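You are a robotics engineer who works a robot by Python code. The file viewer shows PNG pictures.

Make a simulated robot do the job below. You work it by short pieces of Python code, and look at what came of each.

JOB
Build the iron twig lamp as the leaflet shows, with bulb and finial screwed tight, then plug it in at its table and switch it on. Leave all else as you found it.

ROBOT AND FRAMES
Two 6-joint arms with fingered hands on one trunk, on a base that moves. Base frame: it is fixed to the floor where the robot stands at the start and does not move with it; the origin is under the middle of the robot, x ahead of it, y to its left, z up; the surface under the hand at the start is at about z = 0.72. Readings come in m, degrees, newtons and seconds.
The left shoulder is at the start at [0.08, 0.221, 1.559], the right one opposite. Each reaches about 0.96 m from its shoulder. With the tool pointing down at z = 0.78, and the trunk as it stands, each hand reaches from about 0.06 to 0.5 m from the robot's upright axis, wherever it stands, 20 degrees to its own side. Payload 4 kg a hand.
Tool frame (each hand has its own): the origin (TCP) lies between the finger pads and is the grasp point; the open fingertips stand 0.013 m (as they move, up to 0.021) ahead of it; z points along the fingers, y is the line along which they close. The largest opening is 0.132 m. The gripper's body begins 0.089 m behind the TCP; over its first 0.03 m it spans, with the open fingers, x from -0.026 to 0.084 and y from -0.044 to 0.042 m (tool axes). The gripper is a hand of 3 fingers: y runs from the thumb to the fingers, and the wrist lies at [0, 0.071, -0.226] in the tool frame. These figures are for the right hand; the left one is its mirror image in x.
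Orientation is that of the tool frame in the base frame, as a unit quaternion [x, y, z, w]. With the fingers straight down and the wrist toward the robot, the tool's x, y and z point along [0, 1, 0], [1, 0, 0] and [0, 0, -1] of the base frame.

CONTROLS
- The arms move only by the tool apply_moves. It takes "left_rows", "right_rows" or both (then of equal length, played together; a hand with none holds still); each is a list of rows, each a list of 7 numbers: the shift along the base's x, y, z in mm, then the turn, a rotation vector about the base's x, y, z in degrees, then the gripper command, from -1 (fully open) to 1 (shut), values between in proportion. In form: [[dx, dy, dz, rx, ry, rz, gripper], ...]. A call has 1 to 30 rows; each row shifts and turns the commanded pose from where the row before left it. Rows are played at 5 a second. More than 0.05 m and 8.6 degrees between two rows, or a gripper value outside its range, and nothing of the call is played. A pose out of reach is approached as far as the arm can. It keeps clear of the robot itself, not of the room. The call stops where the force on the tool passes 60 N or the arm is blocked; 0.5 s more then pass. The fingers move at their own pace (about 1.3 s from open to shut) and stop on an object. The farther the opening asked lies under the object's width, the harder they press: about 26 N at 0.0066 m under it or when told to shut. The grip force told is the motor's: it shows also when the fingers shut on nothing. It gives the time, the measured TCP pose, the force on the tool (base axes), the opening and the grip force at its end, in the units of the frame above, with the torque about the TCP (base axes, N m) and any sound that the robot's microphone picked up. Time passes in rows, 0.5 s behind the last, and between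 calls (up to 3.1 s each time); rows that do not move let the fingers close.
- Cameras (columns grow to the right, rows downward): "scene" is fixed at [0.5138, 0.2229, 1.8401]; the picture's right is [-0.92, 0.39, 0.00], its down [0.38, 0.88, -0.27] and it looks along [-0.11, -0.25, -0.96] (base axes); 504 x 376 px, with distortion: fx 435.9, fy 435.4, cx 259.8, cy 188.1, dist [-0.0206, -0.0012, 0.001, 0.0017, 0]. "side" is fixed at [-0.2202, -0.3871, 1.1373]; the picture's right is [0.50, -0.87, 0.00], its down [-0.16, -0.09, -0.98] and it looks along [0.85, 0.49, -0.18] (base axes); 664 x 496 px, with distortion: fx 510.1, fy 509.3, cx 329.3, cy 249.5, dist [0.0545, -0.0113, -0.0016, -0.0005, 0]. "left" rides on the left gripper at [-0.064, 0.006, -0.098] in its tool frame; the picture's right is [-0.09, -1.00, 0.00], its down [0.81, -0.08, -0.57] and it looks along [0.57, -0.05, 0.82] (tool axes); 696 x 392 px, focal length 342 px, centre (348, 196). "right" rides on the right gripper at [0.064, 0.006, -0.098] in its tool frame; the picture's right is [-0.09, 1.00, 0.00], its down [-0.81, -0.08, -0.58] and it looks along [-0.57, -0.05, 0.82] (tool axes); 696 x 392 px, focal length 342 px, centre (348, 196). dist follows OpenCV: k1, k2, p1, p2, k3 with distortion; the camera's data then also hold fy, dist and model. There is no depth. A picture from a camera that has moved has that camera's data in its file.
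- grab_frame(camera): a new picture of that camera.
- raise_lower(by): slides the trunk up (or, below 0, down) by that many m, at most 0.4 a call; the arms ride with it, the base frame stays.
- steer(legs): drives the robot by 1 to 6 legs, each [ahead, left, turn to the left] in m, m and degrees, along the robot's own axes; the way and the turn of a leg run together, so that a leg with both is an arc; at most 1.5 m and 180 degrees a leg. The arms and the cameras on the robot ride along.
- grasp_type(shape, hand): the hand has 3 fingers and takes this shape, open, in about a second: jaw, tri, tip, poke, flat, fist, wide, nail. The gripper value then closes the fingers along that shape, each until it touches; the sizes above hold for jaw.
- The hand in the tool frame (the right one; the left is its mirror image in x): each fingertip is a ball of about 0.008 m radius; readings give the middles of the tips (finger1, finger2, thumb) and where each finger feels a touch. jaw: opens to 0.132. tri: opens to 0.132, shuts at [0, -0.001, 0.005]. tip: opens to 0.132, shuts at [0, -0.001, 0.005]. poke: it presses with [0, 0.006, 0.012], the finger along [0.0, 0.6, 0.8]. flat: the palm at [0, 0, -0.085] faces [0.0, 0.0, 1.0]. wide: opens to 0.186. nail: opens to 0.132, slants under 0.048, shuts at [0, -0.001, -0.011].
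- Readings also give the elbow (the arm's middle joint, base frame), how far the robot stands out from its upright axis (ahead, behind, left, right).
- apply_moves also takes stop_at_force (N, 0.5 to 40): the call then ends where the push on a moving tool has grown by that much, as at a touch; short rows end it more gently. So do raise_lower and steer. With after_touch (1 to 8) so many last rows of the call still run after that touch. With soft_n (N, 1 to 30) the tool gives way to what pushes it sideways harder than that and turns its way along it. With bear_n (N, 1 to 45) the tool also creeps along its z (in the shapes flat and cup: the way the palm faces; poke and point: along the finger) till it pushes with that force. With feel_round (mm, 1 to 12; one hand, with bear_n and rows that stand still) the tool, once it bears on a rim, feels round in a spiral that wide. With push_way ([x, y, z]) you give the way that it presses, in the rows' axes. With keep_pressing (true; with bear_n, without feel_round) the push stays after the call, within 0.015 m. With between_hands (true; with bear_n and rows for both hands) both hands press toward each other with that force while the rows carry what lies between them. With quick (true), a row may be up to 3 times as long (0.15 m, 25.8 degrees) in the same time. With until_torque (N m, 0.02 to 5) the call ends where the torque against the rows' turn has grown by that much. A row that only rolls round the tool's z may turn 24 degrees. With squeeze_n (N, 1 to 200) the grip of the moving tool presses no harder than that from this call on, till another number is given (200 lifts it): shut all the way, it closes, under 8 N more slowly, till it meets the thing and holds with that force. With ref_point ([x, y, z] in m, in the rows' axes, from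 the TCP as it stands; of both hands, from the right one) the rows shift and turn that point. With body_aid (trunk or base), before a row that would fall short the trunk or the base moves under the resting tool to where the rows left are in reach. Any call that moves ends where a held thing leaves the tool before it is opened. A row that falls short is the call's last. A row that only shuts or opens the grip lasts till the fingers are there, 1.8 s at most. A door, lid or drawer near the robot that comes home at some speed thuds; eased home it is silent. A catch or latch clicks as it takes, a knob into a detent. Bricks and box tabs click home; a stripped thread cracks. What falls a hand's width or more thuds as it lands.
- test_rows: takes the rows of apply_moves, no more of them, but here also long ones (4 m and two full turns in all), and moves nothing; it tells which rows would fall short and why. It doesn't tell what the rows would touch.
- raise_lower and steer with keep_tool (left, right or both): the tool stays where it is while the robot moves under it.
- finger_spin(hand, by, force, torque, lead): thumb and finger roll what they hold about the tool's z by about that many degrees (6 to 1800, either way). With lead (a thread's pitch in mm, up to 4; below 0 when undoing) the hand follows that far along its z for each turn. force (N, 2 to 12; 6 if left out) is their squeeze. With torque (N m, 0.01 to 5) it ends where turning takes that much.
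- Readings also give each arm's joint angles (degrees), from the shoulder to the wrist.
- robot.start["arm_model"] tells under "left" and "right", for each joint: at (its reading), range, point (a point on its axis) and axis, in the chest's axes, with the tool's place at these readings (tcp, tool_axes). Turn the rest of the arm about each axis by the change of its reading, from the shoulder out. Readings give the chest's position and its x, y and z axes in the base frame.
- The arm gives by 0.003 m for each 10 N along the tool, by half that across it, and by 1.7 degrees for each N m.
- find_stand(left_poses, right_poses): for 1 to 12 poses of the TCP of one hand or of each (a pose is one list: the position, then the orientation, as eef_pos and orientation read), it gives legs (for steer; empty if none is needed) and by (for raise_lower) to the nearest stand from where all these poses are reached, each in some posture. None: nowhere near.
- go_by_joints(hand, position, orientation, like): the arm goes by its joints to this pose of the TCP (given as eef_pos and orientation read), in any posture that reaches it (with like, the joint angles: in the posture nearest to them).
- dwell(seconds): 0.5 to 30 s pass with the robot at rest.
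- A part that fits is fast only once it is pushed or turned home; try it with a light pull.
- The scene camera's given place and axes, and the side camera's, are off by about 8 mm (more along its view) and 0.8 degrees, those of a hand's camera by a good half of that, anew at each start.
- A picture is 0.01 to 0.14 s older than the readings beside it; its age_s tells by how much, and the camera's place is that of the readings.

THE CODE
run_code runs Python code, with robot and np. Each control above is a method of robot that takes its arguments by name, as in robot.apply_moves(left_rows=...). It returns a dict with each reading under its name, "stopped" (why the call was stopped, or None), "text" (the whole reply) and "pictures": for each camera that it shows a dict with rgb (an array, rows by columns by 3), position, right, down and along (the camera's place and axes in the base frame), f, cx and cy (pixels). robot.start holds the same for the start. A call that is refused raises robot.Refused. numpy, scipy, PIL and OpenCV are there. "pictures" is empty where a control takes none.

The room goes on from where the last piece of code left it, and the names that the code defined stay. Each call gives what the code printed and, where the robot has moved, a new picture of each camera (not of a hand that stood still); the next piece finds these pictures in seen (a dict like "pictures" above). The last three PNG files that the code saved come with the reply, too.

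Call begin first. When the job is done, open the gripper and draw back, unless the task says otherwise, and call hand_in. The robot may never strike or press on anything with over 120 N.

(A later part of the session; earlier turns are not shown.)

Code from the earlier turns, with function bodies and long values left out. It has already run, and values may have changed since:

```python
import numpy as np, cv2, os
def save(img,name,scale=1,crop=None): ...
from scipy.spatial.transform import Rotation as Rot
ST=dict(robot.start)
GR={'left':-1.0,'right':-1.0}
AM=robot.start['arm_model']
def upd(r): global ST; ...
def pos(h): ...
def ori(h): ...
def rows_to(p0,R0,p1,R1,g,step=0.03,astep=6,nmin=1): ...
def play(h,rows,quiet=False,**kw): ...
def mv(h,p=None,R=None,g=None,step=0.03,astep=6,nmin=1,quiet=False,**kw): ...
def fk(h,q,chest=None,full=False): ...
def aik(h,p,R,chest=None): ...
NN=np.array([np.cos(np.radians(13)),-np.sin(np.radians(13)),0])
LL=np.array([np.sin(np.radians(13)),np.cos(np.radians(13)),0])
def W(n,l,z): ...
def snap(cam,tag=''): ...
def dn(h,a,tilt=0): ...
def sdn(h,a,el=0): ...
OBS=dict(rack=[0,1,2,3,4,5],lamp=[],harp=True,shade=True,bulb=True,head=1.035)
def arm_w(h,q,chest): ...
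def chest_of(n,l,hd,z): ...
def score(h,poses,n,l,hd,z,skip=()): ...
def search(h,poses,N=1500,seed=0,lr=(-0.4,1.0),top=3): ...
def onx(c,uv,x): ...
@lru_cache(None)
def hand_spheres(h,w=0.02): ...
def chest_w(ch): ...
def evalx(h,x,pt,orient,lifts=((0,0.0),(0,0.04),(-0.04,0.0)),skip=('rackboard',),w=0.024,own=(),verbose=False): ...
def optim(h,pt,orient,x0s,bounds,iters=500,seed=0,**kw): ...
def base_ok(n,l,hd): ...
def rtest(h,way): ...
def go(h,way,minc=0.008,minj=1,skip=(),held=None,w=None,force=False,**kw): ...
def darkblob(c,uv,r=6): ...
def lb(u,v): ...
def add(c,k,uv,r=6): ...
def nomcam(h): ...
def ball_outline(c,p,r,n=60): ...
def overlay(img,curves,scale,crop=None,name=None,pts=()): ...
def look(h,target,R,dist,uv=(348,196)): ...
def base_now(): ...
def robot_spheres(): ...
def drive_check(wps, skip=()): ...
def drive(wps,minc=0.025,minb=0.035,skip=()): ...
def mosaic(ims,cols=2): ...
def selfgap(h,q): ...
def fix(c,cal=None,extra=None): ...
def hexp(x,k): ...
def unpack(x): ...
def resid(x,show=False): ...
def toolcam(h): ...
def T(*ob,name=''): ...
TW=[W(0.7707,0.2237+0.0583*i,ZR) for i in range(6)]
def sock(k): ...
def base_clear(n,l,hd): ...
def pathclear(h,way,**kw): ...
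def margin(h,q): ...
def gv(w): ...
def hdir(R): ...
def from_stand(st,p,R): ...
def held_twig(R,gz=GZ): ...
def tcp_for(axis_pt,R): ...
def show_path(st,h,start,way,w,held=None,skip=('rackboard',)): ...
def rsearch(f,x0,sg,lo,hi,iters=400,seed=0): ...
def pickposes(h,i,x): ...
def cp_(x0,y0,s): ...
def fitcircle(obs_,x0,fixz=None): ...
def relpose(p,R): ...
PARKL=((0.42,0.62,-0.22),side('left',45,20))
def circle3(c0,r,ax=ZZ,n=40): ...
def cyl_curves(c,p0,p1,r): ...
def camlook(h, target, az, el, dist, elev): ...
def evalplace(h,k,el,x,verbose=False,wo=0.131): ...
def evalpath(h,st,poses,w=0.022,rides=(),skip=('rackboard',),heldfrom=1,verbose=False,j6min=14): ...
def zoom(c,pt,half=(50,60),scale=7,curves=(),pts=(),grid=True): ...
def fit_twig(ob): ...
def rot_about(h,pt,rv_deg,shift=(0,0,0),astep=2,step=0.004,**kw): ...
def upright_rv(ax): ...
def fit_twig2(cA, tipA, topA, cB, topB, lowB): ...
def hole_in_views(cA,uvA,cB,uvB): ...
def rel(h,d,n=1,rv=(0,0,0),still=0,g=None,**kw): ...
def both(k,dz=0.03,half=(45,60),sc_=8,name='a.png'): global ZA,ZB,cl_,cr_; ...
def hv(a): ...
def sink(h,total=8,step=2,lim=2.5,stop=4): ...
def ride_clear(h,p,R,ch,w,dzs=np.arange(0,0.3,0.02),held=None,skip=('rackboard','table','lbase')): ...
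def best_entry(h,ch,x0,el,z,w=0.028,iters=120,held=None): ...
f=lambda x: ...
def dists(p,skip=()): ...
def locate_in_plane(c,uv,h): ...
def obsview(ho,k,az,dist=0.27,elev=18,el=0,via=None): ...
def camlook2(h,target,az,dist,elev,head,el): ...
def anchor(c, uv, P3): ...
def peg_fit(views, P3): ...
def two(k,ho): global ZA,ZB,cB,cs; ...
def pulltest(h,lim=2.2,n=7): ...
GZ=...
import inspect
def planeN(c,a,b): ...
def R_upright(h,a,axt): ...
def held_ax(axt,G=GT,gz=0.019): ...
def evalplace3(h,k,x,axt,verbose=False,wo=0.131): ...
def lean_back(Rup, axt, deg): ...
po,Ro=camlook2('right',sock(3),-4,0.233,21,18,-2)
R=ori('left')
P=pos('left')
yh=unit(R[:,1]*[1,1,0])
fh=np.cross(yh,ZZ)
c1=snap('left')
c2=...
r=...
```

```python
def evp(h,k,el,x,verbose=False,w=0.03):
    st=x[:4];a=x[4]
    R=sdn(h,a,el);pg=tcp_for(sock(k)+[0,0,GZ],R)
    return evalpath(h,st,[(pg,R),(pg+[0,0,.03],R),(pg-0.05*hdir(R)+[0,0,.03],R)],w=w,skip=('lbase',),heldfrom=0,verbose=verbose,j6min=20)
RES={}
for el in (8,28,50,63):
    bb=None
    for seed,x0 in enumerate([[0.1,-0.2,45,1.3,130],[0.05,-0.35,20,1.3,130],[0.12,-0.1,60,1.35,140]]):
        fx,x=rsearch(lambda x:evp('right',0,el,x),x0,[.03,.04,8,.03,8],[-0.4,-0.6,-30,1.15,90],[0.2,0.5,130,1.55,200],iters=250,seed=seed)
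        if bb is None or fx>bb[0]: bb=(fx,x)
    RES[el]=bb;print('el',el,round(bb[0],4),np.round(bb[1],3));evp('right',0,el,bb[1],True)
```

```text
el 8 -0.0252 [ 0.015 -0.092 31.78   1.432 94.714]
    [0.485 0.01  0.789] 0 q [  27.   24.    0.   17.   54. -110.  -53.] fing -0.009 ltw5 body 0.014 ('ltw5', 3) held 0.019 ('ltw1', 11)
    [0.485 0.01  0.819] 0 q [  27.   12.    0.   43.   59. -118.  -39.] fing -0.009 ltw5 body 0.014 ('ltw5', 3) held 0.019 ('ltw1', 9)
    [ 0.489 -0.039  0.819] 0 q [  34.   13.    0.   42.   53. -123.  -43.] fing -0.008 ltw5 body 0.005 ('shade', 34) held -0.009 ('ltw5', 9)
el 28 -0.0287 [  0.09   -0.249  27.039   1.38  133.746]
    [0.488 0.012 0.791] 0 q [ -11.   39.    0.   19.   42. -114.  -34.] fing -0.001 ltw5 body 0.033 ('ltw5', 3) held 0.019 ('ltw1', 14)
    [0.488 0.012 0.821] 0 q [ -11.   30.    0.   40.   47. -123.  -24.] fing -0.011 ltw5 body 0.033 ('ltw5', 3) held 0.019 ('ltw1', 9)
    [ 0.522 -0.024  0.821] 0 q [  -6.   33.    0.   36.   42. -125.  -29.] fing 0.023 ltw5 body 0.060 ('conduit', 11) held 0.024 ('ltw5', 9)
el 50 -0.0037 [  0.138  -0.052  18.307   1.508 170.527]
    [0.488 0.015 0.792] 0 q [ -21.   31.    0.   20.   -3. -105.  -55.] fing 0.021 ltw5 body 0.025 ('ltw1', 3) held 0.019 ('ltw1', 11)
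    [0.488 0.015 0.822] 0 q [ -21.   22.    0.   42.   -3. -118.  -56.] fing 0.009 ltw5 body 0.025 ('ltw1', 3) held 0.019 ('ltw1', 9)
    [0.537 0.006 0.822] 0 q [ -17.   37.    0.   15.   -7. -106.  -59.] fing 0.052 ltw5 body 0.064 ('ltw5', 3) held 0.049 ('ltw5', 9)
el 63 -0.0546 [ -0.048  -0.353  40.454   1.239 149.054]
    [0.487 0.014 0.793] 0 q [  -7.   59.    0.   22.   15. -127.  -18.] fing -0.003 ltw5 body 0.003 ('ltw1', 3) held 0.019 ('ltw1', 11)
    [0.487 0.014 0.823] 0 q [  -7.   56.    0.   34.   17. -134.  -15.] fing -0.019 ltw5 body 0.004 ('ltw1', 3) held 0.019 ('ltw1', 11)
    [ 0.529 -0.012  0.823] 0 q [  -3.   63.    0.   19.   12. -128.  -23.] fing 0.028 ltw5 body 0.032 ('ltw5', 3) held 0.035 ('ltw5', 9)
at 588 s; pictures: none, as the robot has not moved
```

```python
def evp2(h,pt,el,x,verbose=False,w=0.036,skip=('lbase',),back=0.05,rides=()):
    st=x[:4];a=x[4]
    R=dn(h,a,90-el);pg=tcp_for(pt+[0,0,GZ],R)
    return evalpath(h,st,[(pg,R),(pg+[0,0,.03],R),(pg-back*hdir(R)+[0,0,.0],R),(pg-back*hdir(R)+[0,0,.04],R)],w=w,skip=skip,heldfrom=9,verbose=verbose,j6min=20,rides=rides)
for k,a0 in ((0,140),(4,60),(2,-40)):
  for el in (58,70):
    bb=None
    for seed,x0 in enumerate([[-0.05,-0.1,20,1.35,a0],[-0.2,0.1,0,1.35,a0]]):
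        fx,x=rsearch(lambda x:evp2('right',sock(k),el,x),x0,[.03,.04,8,.03,8],[-0.4,-0.6,-90,1.15,a0-60],[0.2,0.6,130,1.55,a0+60],iters=200,seed=seed)
        if bb is None or fx>bb[0]: bb=(fx,x)
    RES[k,el]=bb;print('k',k,'el',el,round(bb[0],4),np.round(bb[1],3));evp2('right',sock(k),el,bb[1],True)
```

```text
k 0 el 58 0.0337 [ -0.029  -0.154  26.922   1.371 185.168]
    [0.487 0.015 0.793] 0 q [ -3.  28.   0.  55.  49. -92. 124.] fing 0.020 ltw5 body 0.043 ('ltw1', 1) held 1.000 ()
    [0.487 0.015 0.823] 0 q [ -3.  27.   0.  62.  49. -95. 129.] fing 0.009 ltw1 body 0.043 ('ltw1', 1) held 1.000 ()
    [0.537 0.02  0.793] 0 q [ -1.  41.   0.  33.  49. -87. 116.] fing 0.065 ltw5 body 0.083 ('ltw5', 32) held 1.000 ()
    [0.537 0.02  0.833] 0 q [ -1.  37.   0.  47.  49. -93. 124.] fing 0.049 ltw5 body 0.085 ('head', 29) held 1.000 ()
k 0 el 70 0.0156 [ -0.025  -0.131  13.45    1.41  183.462]
    [0.486 0.015 0.793] 0 q [-17.  29.   0.  51.  45. -79. 116.] fing 0.010 ltw5 body 0.024 ('ltw1', 1) held 1.000 ()
    [0.486 0.015 0.823] 0 q [-17.  27.   0.  59.  44. -84. 121.] fing 0.003 ltw1 body 0.024 ('ltw1', 1) held 1.000 ()
    [0.536 0.018 0.793] 0 q [-15.  43.   0.  26.  46. -73. 107.] fing 0.055 ltw5 body 0.069 ('ltw1', 1) held 1.000 ()
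    [0.536 0.018 0.833] 0 q [-15.  37.   0.  44.  45. -82. 115.] fing 0.047 ltw5 body 0.069 ('ltw1', 1) held 1.000 ()
k 4 el 58 0.0338 [-0.014 -0.202 -1.139  1.363 65.154]
    [ 0.388 -0.043  0.793] 0 q [-56.  -1.   0.  97. -38. -63. -81.] fing 0.020 ltw3 body 0.043 ('ltw5', 1) held 1.000 ()
    [ 0.388 -0.043  0.823] 0 q [-56.  -1.   0. 102. -37. -67. -84.] fing 0.009 ltw5 body 0.043 ('ltw5', 1) held 1.000 ()
    [ 0.367 -0.088  0.793] 0 q [-54.  -9.   0. 104. -38. -62. -83.] fing 0.065 ltw3 body 0.089 ('ltw5', 1) held 1.000 ()
    [ 0.367 -0.088  0.833] 0 q [-54.  -9.   0. 111. -36. -68. -87.] fing 0.049 ltw3 body 0.089 ('ltw5', 1) held 1.000 ()
k 4 el 70 0.0156 [-0.205  0.079  3.347  1.341 63.458]
    [ 0.388 -0.042  0.793] 0 q [  -5.    5.    0.   97.  -10.  -59. -136.] fing 0.010 ltw3 body 0.024 ('ltw5', 1) held 1.000 ()
    [ 0.388 -0.042  0.823] 0 q [  -5.    5.    0.  101.  -10.  -64. -137.] fing 0.003 ltw5 body 0.024 ('ltw5', 1) held 1.000 ()
    [ 0.366 -0.087  0.793] 0 q [   1.    1.    0.  102.   -5.  -59. -143.] fing 0.055 ltw3 body 0.069 ('ltw5', 1) held 1.000 ()
    [ 0.366 -0.087  0.833] 0 q [   1.    2.    0.  107.   -5.  -66. -144.] fing 0.047 ltw3 body 0.069 ('ltw5', 1) held 1.000 ()
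k 2 el 58 0.0152 [ -0.057   0.061  18.538   1.55  -49.283]
    [0.387 0.072 0.793] 0 q [-32.  24.   0.  28. -17. -99.  26.] fing 0.016 ltw3 body 0.038 ('ltw3', 1) held 1.000 ()
    [0.387 0.072 0.823] 0 q [ -32.   17.    0.   46.  -18. -109.   23.] fing 0.004 ltw3 body 0.038 ('ltw3', 1) held 1.000 ()
    [0.355 0.11  0.793] 0 q [-38.  31.   0.  15. -12. -94.  32.] fing 0.057 partsboard body 0.052 ('bulb', 3) held 1.000 ()
    [0.355 0.11  0.833] 0 q [ -38.   18.    0.   46.  -13. -112.   28.] fing 0.046 ltw3 body 0.075 ('bulb', 3) held 1.000 ()
k 2 el 70 0.0145 [  0.086  -0.158  44.763   1.532 -57.047]
    [0.388 0.071 0.793] 0 q [ -31.   20.    0.   44.   15. -105.   49.] fing 0.010 ltw1 body 0.017 ('head', 32) held 1.000 ()
    [0.388 0.071 0.823] 0 q [ -31.   16.    0.   55.   16. -112.   51.] fing 0.003 ltw1 body 0.023 ('head', 33) held 1.000 ()
    [0.361 0.113 0.793] 0 q [-36.  31.   0.  23.  17. -96.  50.] fing 0.055 ltw1 body 0.051 ('bulb', 3) held 1.000 ()
    [0.361 0.113 0.833] 0 q [ -36.   23.    0.   47.   18. -109.   54.] fing 0.046 ltw1 body 0.062 ('head', 32) held 1.000 ()
at 588 s; pictures: none, as the robot has not moved
```

```python
print(AM['right'] if False else [(j['range']) for j in AM['right']['joints']] if 'joints' in AM['right'] else AM['right'].keys())
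def evpick(h,i,el,x,verbose=False):
    old=list(OBS['rack']);OBS['rack']=[j for j in old if j>i] if h=='right' else [j for j in old if j<i]
    try: return evp2(h,TW[i],el,x,verbose,w=0.04,skip=('rackboard',),rides=(0.07,0.14,0.21))
    finally: OBS['rack']=old
for i in (0,2,3):
    bb=None
    for seed,x0 in enumerate([[0.1,-0.05,40,1.35,80],[0.05,0.2,20,1.45,60]]):
        fx,x=rsearch(lambda x:evpick('right',i,58,x),x0,[.03,.04,8,.03,8],[-0.4,-0.6,-90,1.15,-30],[0.2,0.6,130,1.5,140],iters=200,seed=seed)
        if bb is None or fx>bb[0]: bb=(fx,x)
    RES['p',i]=bb;print('slot',i,round(bb[0],4),np.round(bb[1],3));evpick('right',i,58,bb[1],True)
print(ST['trunk travel left (down, up)'],ST['chest position'])
```

```text
dict_keys(['at', 'range', 'point', 'axis', 'slides', 'tcp', 'tool_axes'])
slot 0 0.0539 [ 0.127 -0.163 37.78   1.415 69.1  ]
    [0.77  0.221 0.768] 0 q [-14.  35.   0.  31. -53. -38. -60.] fing 0.022 wall body 0.046 ('wall', 5) held 1.000 ()
    [0.77  0.221 0.798] 0 q [-14.  31.   0.  45. -45. -43. -71.] fing 0.022 wall body 0.046 ('wall', 5) held 1.000 ()
    [0.752 0.175 0.768] 0 q [-12.  22.   0.  53. -45. -42. -72.] fing 0.040 wall body 0.047 ('head', 28) held 1.000 ()
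    [0.752 0.175 0.808] 0 q [-12.  20.   0.  64. -39. -48. -80.] fing 0.040 wall body 0.050 ('head', 28) held 1.000 ()
    [0.752 0.175 0.808] 0.07 q [-12.  20.   0.  64. -39. -48. -80.] fing 0.040 wall body 0.049 ('wall', 5) held 1.000 ()
    [0.752 0.175 0.808] 0.14 q [-12.  20.   0.  64. -39. -48. -80.] fing 0.025 wall body 0.049 ('wall', 5) held 1.000 ()
    [0.752 0.175 0.808] 0.21 q [-12.  20.   0.  64. -39. -48. -80.] fing 0.025 wall body 0.049 ('wall', 5) held 1.000 ()
slot 2 0.0113 [ 0.128 -0.062 39.552  1.427 84.369]
    [0.77  0.338 0.768] 0 q [ -9.  42.   0.  16. -58. -20. -65.] fing 0.014 wall body 0.026 ('wall', 5) held 1.000 ()
    [0.77  0.338 0.798] 0 q [ -9.  33.   0.  39. -36. -29. -89.] fing 0.014 wall body 0.025 ('head', 23) held 1.000 ()
    [0.766 0.288 0.768] 0 q [ -6.  26.   0.  45. -33. -27. -94.] fing 0.018 wall body 0.010 ('head', 23) held 1.000 ()
    [0.766 0.288 0.808] 0 q [  -6.   22.    0.   58.  -25.  -35. -102.] fing 0.018 wall body 0.006 ('head', 23) held 1.000 ()
    [0.766 0.288 0.808] 0.07 q [  -6.   22.    0.   58.  -25.  -35. -102.] fing 0.018 wall body 0.016 ('wall', 5) held 1.000 ()
    [0.766 0.288 0.808] 0.14 q [  -6.   22.    0.   58.  -25.  -35. -102.] fing 0.003 wall body 0.016 ('wall', 5) held 1.000 ()
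    [0.766 0.288 0.808] 0.21 q [  -6.   22.    0.   58.  -25.  -35. -102.] fing 0.003 wall body 0.016 ('wall', 5) held 1.000 ()
slot 3 -0.0065 [ 0.021  0.242 23.687  1.411 85.619]
    [0.771 0.396 0.768] 0 q [   1.   39.    0.   25.   15.  -15. -154.] fing 0.013 wall body 0.004 ('leaflet', 33) held 1.000 ()
    [0.771 0.396 0.798] 0 q [   1.   33.    0.   41.    9.  -25. -148.] fing 0.013 wall body 0.011 ('leaflet', 33) held 1.000 ()
    [0.767 0.346 0.768] 0 q [   6.   31.    0.   40.   20.  -23. -161.] fing 0.017 wall body -0.011 ('leaflet', 33) held 1.000 ()
    [0.767 0.346 0.808] 0 q [   6.   27.    0.   53.   14.  -32. -155.] fing 0.017 wall body 0.007 ('leaflet', 33) held 1.000 ()
    [0.767 0.346 0.808] 0.07 q [   6.   27.    0.   53.   14.  -32. -155.] fing 0.017 wall body 0.013 ('wall', 5) held 1.000 ()
    [0.767 0.346 0.808] 0.14 q [   6.   27.    0.   53.   14.  -32. -155.] fing 0.002 wall body 0.013 ('wall', 5) held 1.000 ()
    [0.767 0.346 0.808] 0.21 q [   6.   27.    0.   53.   14.  -32. -155.] fing 0.002 wall body 0.013 ('wall', 5) held 1.000 ()
[-0.65, 0.19] [-0.263, 0.0969, 1.3975]
at 588 s; pictures: none, as the robot has not moved
```

```python
import io,contextlib
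def jway(h,p,R,dq=5,q0=None,chest=None,p0=None,R0=None,q1=None):
    q0=np.array(ST[h+'_joint angles']) if q0 is None else np.array(q0)
    if q1 is None:
        s=[q for q in aik(h,p,R,chest) if q[5]*q0[5]>0]
        if not s: raise RuntimeError('no ik')
        q1=s[0]
    p0=pos(h) if p0 is None else p0;R0=ori(h) if R0 is None else R0
    a0,A0=fk(h,q0,chest);a1,A1=fk(h,q1,chest)
    e0=p0-a0;e1=np.array(p)-a1;r0=Rot.from_matrix(R0@A0.T).as_rotvec();r1=Rot.from_matrix(R@A1.T).as_rotvec()
    n=int(max(2,np.ceil(np.abs(q1-q0).max()/dq)));way=[]
    for t in np.linspace(0,1,n+1)[1:]:
        a,A=fk(h,q0+(q1-q0)*t,chest);way.append((a+e0*(1-t)+e1*t,Rot.from_rotvec(r0*(1-t)+r1*t).as_matrix()@A))
    return way,q1
def qclear(h,way,**kw):
    b=io.StringIO()
    with contextlib.redirect_stdout(b): c,m,q=pathclear(h,way,**kw)
    L=b.getvalue().strip().split('\n')
    import re
    def worst(tag):
        o=[(float(re.search(tag+r' (-?[\d.]+)',s).group(1)),s) for s in L if re.search(tag+r' (-?[\d.]+)',s)]
        return min(o) if o else None
    ws={worst(t)[1] for t in ('body','fing','held') if worst(t)}|{L[-1]}
    for s in L:
        if s in ws: print(s)
    return c,m,q
def goj(h,p,R,minc=0.02,minj=1,skip=(),dq=4,step=0.03,astep=6,dry=False,w=None,**kw):
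    way,q1=jway(h,p,R,dq)
    c,m,_=qclear(h,way,skip=skip,w=w);print('  clear %.3f jm %.0f'%(c,m))
    if dry: return c,m
    if c<minc or m<minj: raise RuntimeError('path refused')
    rows=[];pp,RR=pos(h),ori(h)
    for p1,R1 in way: rows+=rows_to(pp,RR,p1,R1,GR[h],step,astep);pp,RR=p1,R1
    r=play(h,rows,**kw)
    if r['stopped']: raise RuntimeError(str(r['stopped']))
    e=np.linalg.norm(pos(h)-p)
    if e>0.008: print(r['text'][-400:]);raise RuntimeError('fell short %.3f'%e)
    return r
goj('left',*relpose(*PARKL),dry=True)
STP=(0.127,-0.163,37.8,1.415)
Rk=dn('right',69,32);pgk=tcp_for(TW[0]+[0,0,GZ],Rk);pen=pgk-0.05*hdir(Rk)
chP=chest_of(*STP)
# a carry pose relative to the chest: entry pose lifted by 0.2 and pulled in
def relof(ch,p,R): return ch[1].T@(np.array(p)-ch[0]),ch[1].T@R
CARRY=relof(chP,pen+[0,0,0.16]-0.12*NN-0.12*LL,Rk);print(CARRY)
goj('right',*relpose(*CARRY),dry=True)
```

```text
-> [0.299 0.291 1.013] q [ 33. -10.   0. 124.  60. -82.  50.] jm 16 jump 1 | body 0.165 ('harp', 0) | fing 0.075 ('harp', 0) 
  -> [0.23  0.585 1.177] q [ 64.   5.   0. 132.  58. -83.  67.] jm 15 jump 1 | body 0.301 ('harp', 1) | fing 0.258 ('harp', 38)
  clear 0.079 jm 8
(array([ 0.5324, -0.1374, -0.487 ]), array([[-0.7254, -0.518 ,  0.4533],
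       [-0.4393,  0.8554,  0.2745],
       [-0.5299, -0.    , -0.848 ]]))
  -> [ 0.26  -0.168  0.959] q [ -1.  -9.   0. 117.   8. -71. -51.] jm 18 jump 2 | body 0.209 ('other', 3) | fing 0.150 ('ltw3', 0) 
  -> [ 0.243 -0.16   0.923] q [ -8.  -8.   0. 117. -14. -71. -75.] jm 19 jump 2 | body 0.228 ('table', 3) | fing 0.125 ('ltw3', 18) 
  -> [ 0.227 -0.18   0.91 ] q [-15.  -7.   0. 116. -32. -72. -95.] jm 20 jump 2 | body 0.231 ('ltw3', 0) | fing 0.146 ('shade', 36)
  clear 0.129 jm 14
at 588 s; pictures: none, as the robot has not moved
```

```python
rel('left',(0,0,0),1,g=-1,still=2,quiet=True)
goj('left',*relpose(*PARKL))
drive([(*base_now(),0.16)])
CARRY=(np.array([0.52,-0.17,-0.41]),CARRY[1])
GR['right']=gv(0.04)
goj('right',*relpose(*CARRY))
drive_check([(-0.10,-0.163,-8.8,0),(-0.10,-0.163,37.8,0),(0.127,-0.163,37.8,0)])
```

```text
-> [0.291 0.254 0.993] q [ 29. -12.   0. 123.  60. -82.  47.] jm 14 jump 1 | body 0.167 ('harp', 0) | fing 0.061 ('harp', 0) 
  -> [0.3   0.291 1.013] q [ 33. -10.   0. 124.  60. -82.  50.] jm 16 jump 1 | body 0.165 ('harp', 0) | fing 0.061 ('harp', 0) 
  -> [0.23  0.585 1.177] q [ 64.   5.   0. 132.  58. -83.  67.] jm 15 jump 1 | body 0.301 ('harp', 1) | fing 0.245 ('harp', 36)
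  clear 0.065 jm 8
left pos [0.3565 0.5193 1.1768] F [0.1, -0.1, -0.3] T [0.01, 0.01, 0.0] w 0.1321 gf 0.0 q [65.0, 5.1, 0.0, 132.8, 58.7, -83.8, 66.6] stopped: None
  drive [-0.2747  0.0357 -8.8     0.16  ] base 0.147 [('0.288', 'harp', 36), ('0.195', 'shade', 18), ('0.353', 'rear', 3)]
base [-0.275  0.036 -8.8  ] chest z 1.5571
-> [ 0.244 -0.293  1.193] q [ 22. -13.   0. 118.  73. -70.  21.] jm 14 jump 2 | body 0.317 ('other', 13) | fing 0.294 ('head', 36) 
  -> [ 0.259 -0.185  1.189] q [  6.  -9.   0. 124.  20. -76. -47.] jm 18 jump 2 | body 0.318 ('other', 12) | fing 0.244 ('head', 36) 
  -> [ 0.213 -0.21   1.147] q [  -9.   -5.    0.  129.  -27.  -81. -106.] jm 18 jump 2 | body 0.318 ('other', 12) | fing 0.255 ('head', 18)
  clear 0.248 jm 14
right pos [ 0.1598 -0.2532  1.1472] F [-0.2, 0.6, -1.0] T [0.02, -0.02, -0.01] w 0.0389 gf 0.1 q [-9.2, -5.3, 0.0, 129.5, -26.8, -81.8, -106.8] stopped: None
  drive [-0.1   -0.163 -8.8    0.   ] base 0.141 [('0.307', 'head', 77), ('0.236', 'shade', 0), ('0.457', 'rear', 3)]
  drive [-0.1   -0.163 37.8    0.   ] base 0.140 [('0.316', 'head', 77), ('0.078', 'head', 0), ('0.525', 'head', 3)]
  drive [ 0.127 -0.163 37.8    0.   ] base 0.050 [('0.324', 'head', 77), ('0.075', 'head', 0), ('0.374', 'head', 3)]
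at 611 s; pictures: scene, right, left, side
```

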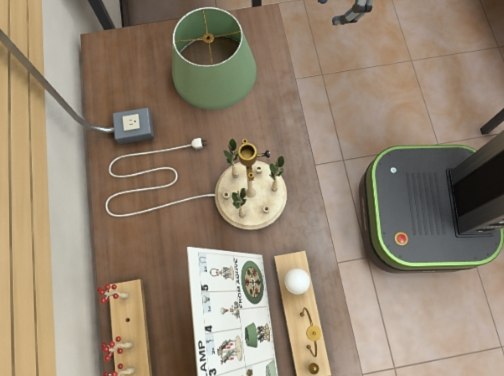

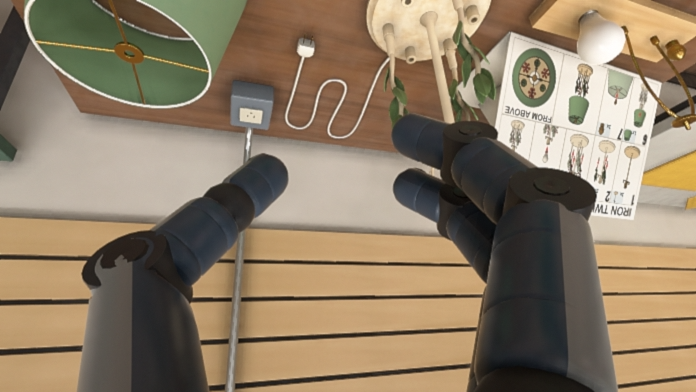

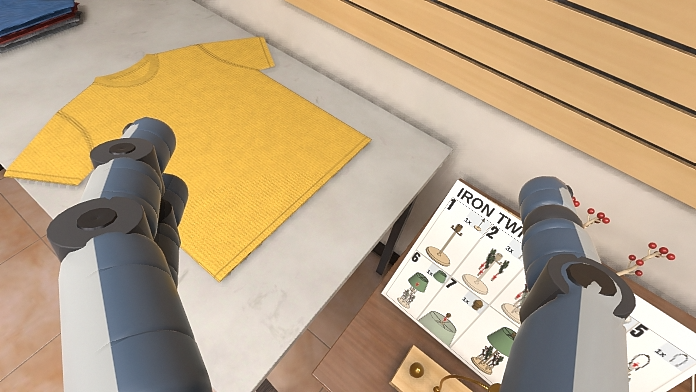

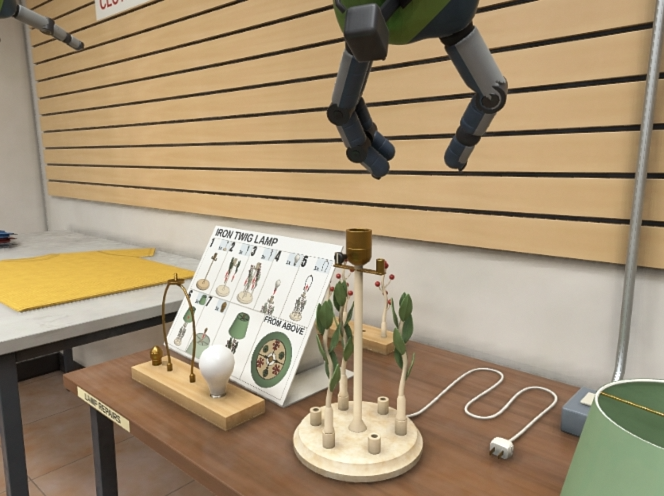

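```python
drive([(-0.10,-0.163,-8.8,0),(-0.10,-0.163,37.8,0),(0.12,-0.163,37.8,0)])
dzp=ST['chest position'][2]-1.415
go('right',[(W(0.70,0.10,1.08),Rk),(pen-0.02*hdir(Rk)+[0,0,dzp+0.04],Rk)],minc=0.02,step=0.025)
print(drive_check([(*base_now(),-dzp)]))
```

```text
drive [-0.1   -0.163 -8.8    0.   ] base 0.141 [('0.307', 'head', 77), ('0.236', 'shade', 0), ('0.457', 'rear', 3)]
  drive [-0.1   -0.163 37.8    0.   ] base 0.140 [('0.316', 'head', 77), ('0.078', 'head', 0), ('0.525', 'head', 3)]
  drive [ 0.12  -0.163 37.8    0.   ] base 0.057 [('0.330', 'head', 77), ('0.075', 'head', 0), ('0.378', 'head', 3)]
base [ 0.124 -0.164 37.9  ] chest z 1.5554
  -> [0.7  0.1  1.08] q [-10.   6.   0. 105. -29. -70. -99.] jm 21 jump 3 | body 0.101 ('wall', 5) | fing 0.077 ('wall', 41) 
  -> [0.745 0.156 0.948] q [-11.  16.   0.  68. -38. -49. -82.] jm 33 jump 4 | body 0.057 ('wall', 5) | fing 0.033 ('wall', 41) 
right pos [ 0.761 -0.015  0.949] F [-1.1, 0.0, 0.5] T [0.0, 0.0, 0.0] w 0.0389 gf 0.0 q [-10.7, 15.3, 0.0, 70.3, -37.7, -48.9, -82.6] stopped: None
  drive [ 0.1238 -0.1637 37.9    -0.1404] base 0.053 [('0.264', 'ltw3', 77), ('0.030', 'tw0', 16), ('0.279', 'head', 3)]
(0.02975095320868728, np.float64(0.0528268223669873))
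at 623 s; pictures: scene, right, left, side
```

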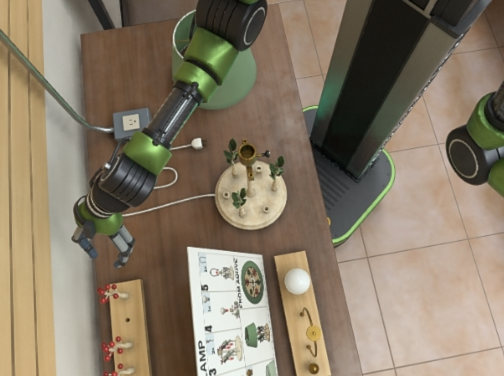

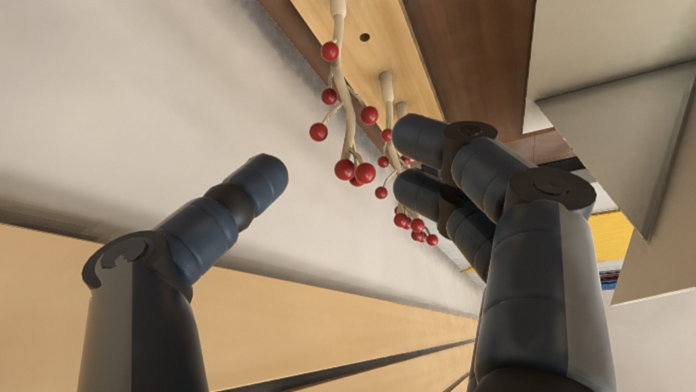

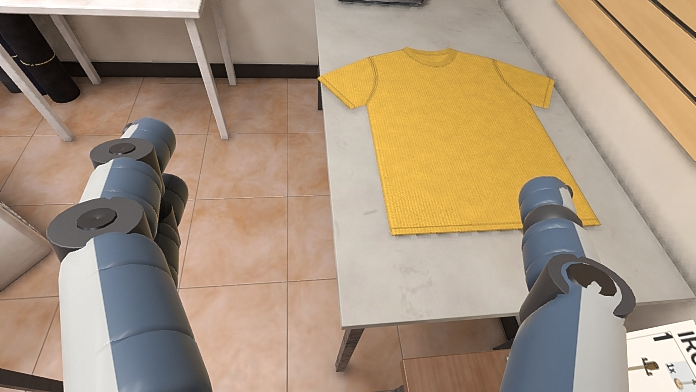

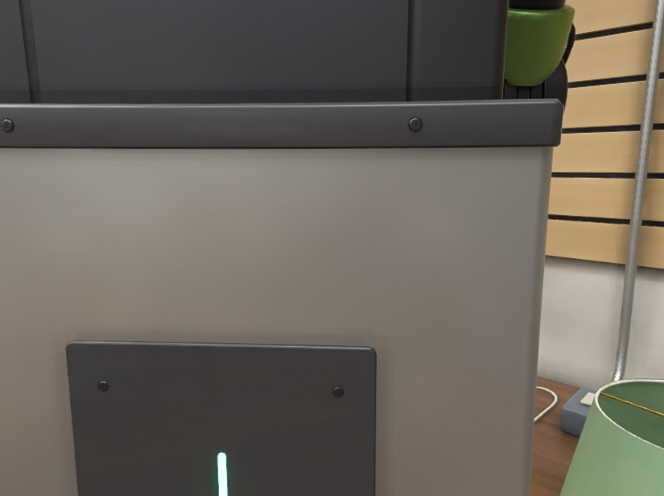

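```python
cr0=snap('right')
drive([(*base_now(),-dzp)],minc=0.02)
go('right',[(pgk-0.04*hdir(Rk)+[0,0,0.003],Rk)],minc=0.005,skip=('rackboard',),step=0.008,stop_at_force=5)
cr=snap('right')
cur=cyl_curves(cr,TW[0],TW[0]+[0,0,0.031],0.006)
im,fz=zoom(cr,TW[0]+[0,0,0.02],(110,90),5,curves=cur)
save(im,'a.png')
```

```text
drive [ 0.1238 -0.1637 37.9    -0.1404] base 0.053 [('0.264', 'ltw3', 77), ('0.030', 'tw0', 16), ('0.279', 'head', 3)]
base [ 0.124 -0.164 37.9  ] chest z 1.4154
  -> [0.755 0.184 0.771] q [-12.  24.   0.  51. -45. -42. -72.] jm 45 jump 5 | body 0.045 ('tw0', 1) | fing 0.026 ('tw0', 16) 
right pos [0.7769 0.0107 0.769 ] F [0.1, 0.4, -0.7] T [-0.04, -0.01, 0.01] w 0.0389 gf 0.0 q [-11.8, 22.9, 0.0, 52.3, -44.3, -42.0, -72.4] stopped: None
crop origin 234 116 scale 5
at 627 s; pictures: scene, right, left, side, a.png
```

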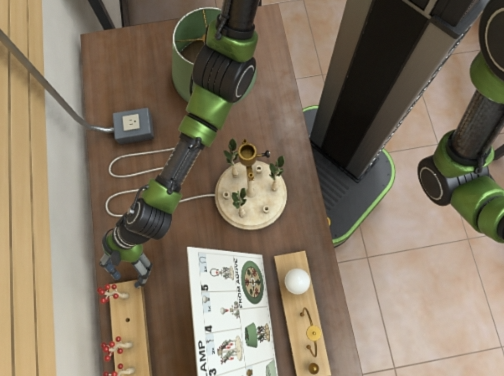

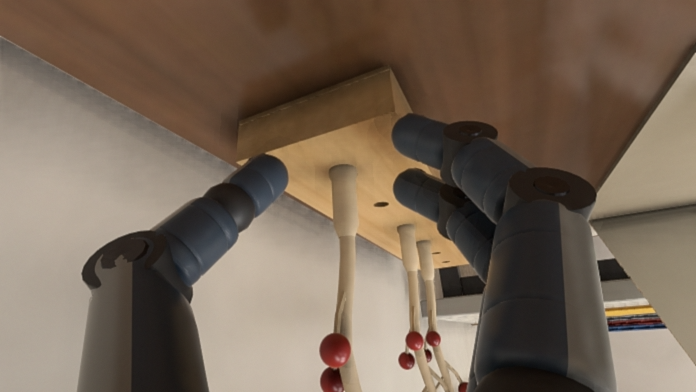

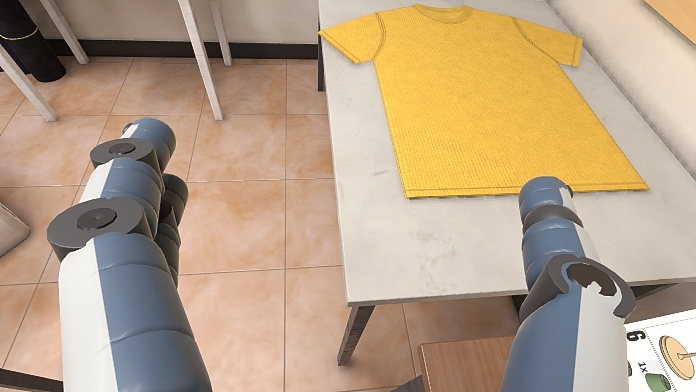

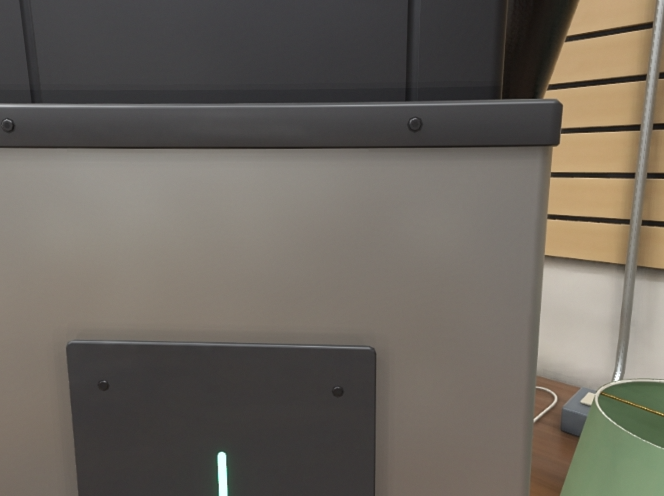

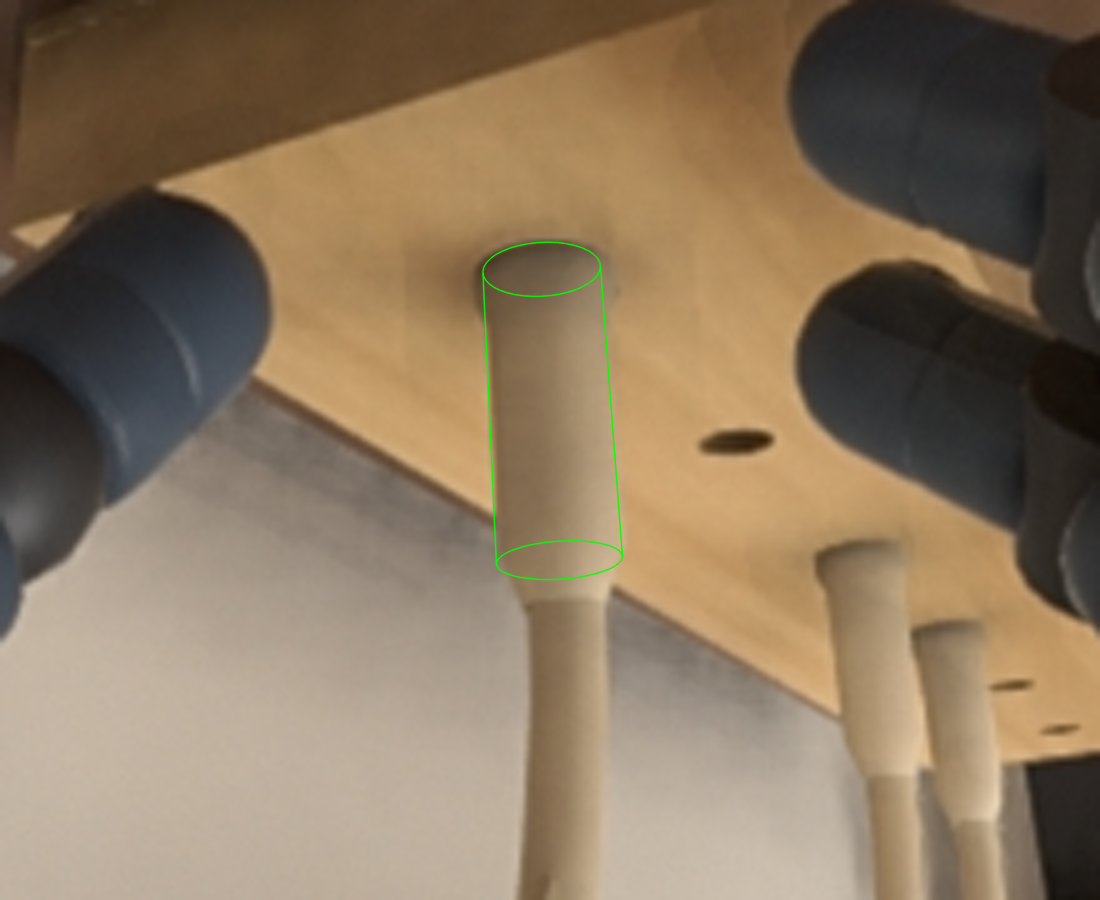

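```python
pgk=tcp_for(TW[0]+[0,0,0.0205],Rk)
r=mv('right',pgk,Rk,step=0.004,stop_at_force=4)
rel('right',(0,0,0),1,still=3)
print(ST['right_mean force'],ST['right_touch'])
cr=snap('right')
cur=cyl_curves(cr,TW[0],TW[0]+[0,0,0.031],0.006)
im,fz=zoom(cr,TW[0]+[0,0,0.02],(110,90),5,curves=cur)
sc_=snap('scene');im2,_=zoom(sc_,TW[0]+[0,0,0.1],(45,45),10)
save(np.hstack([im,im2]),'a.png')
```

```text
right pos [0.799  0.042  0.7668] F [-0.4, -0.2, -0.2] T [-0.02, 0.02, 0.01] w 0.0389 gf 0.2 q [-13.3, 33.1, 0.0, 35.0, -52.1, -38.5, -61.9] stopped: None
right pos [0.7991 0.0421 0.7672] F [-0.8, 0.0, 1.0] T [0.01, -0.02, -0.01] w 0.0389 gf 0.1 q [-13.3, 33.1, 0.0, 35.0, -52.1, -38.5, -61.9] stopped: None
[-0.08, -0.03, -0.11] [[0.0085, 0.0064, 0.0033], [-0.008, 0.006, 0.0092], [0.002, -0.0049, 0.0053]]
crop origin 227 81 scale 5
crop origin 66 249 scale 10
at 631 s; pictures: scene, right, side, a.png
```

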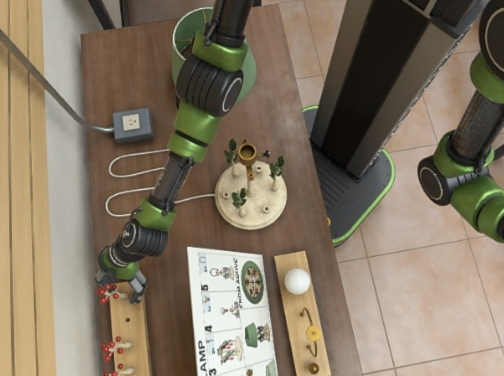

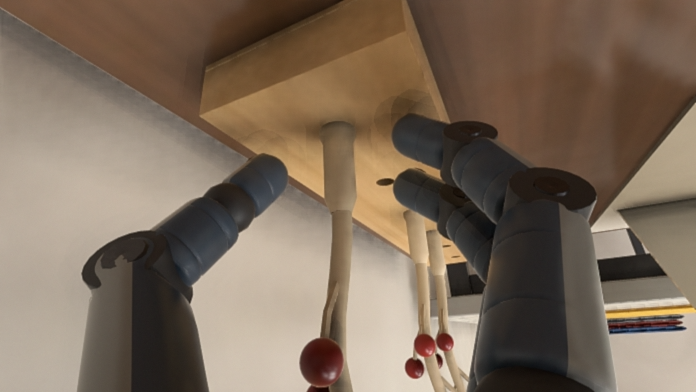

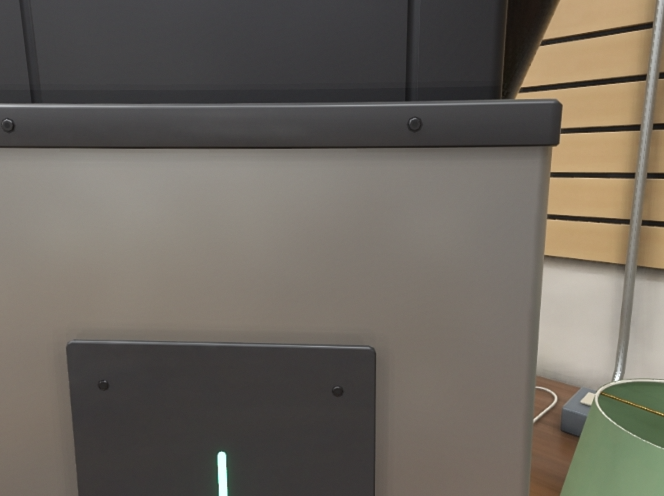

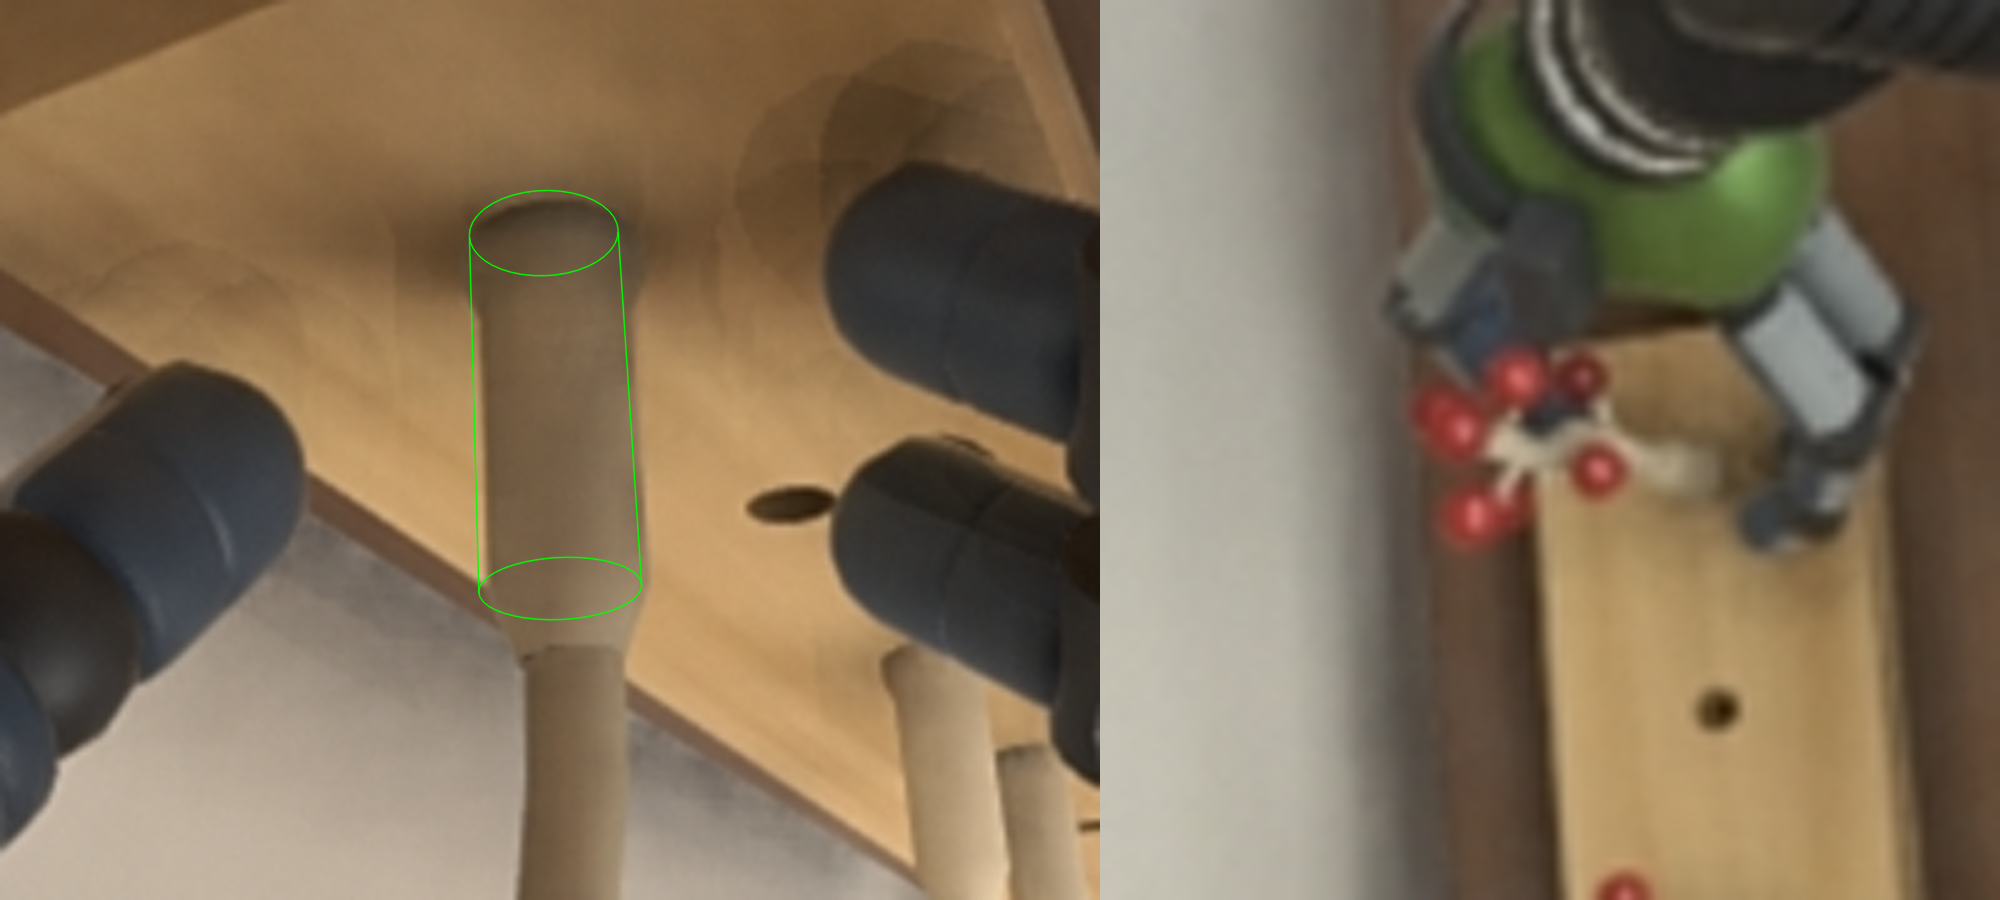

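```python
ST.pop('right_touch',None)
rel('right',(0,0,0),1,g=gv(0.02),still=1,quiet=True)
r=rel('right',(0,0,0),1,g=1,still=4,squeeze_n=10)
print(r.get('right_touch'),r['right_fingertips'],r.get('right_mean force'))
```

```text
right pos [0.7988 0.0419 0.7671] F [-1.3, -0.5, 0.0] T [-0.02, -0.02, 0.01] w 0.0052 gf 7.5 q [-13.3, 33.1, 0.0, 35.0, -52.0, -38.6, -62.0] stopped: None
[[0.0067, 0.0053, 0.0124], [-0.0083, 0.0073, 0.0034], [-0.0008, -0.0031, 0.0041]] [[0.0121, 0.0068, 0.0048], [-0.012, 0.0115, 0.0057], [0.0001, -0.0109, 0.0028]] [-0.31, -0.2, 0.09]
at 634 s; pictures: scene, right, side
```

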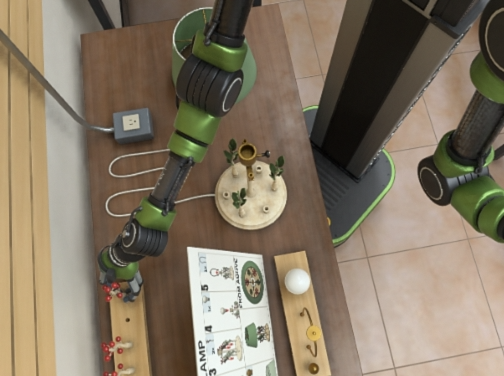

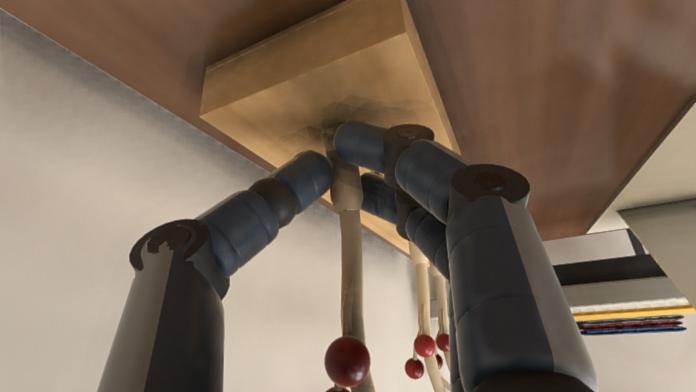

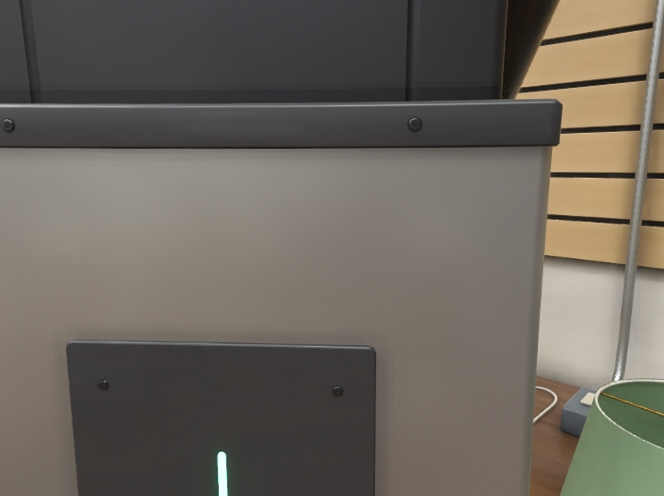

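```python
r=upd(robot.raise_lower(by=0.03,stop_at_force=6))
print(r['stopped'],r['right_width'],r['right_grasp_force'],r.get('right_touch'),r['right_contact_force'])
OBS['rack']=[2,3]
cr=snap('right');save(cr['rgb'],'a.png',scale=2)
sc_=snap('scene');im2,_=zoom(sc_,TW[0]+[0,0,0.13],(45,45),10);save(im2,'b.png')
```

```text
None 0.0058 10.0 [[0.0053, 0.0033, 0.0061], [-0.0078, 0.007, 0.0029], [-0.0013, -0.0033, 0.0038]] [-0.6, 1.3, 0.7]
crop origin 62 248 scale 10
at 636 s; pictures: scene, right, left, side, a.png, b.png
```

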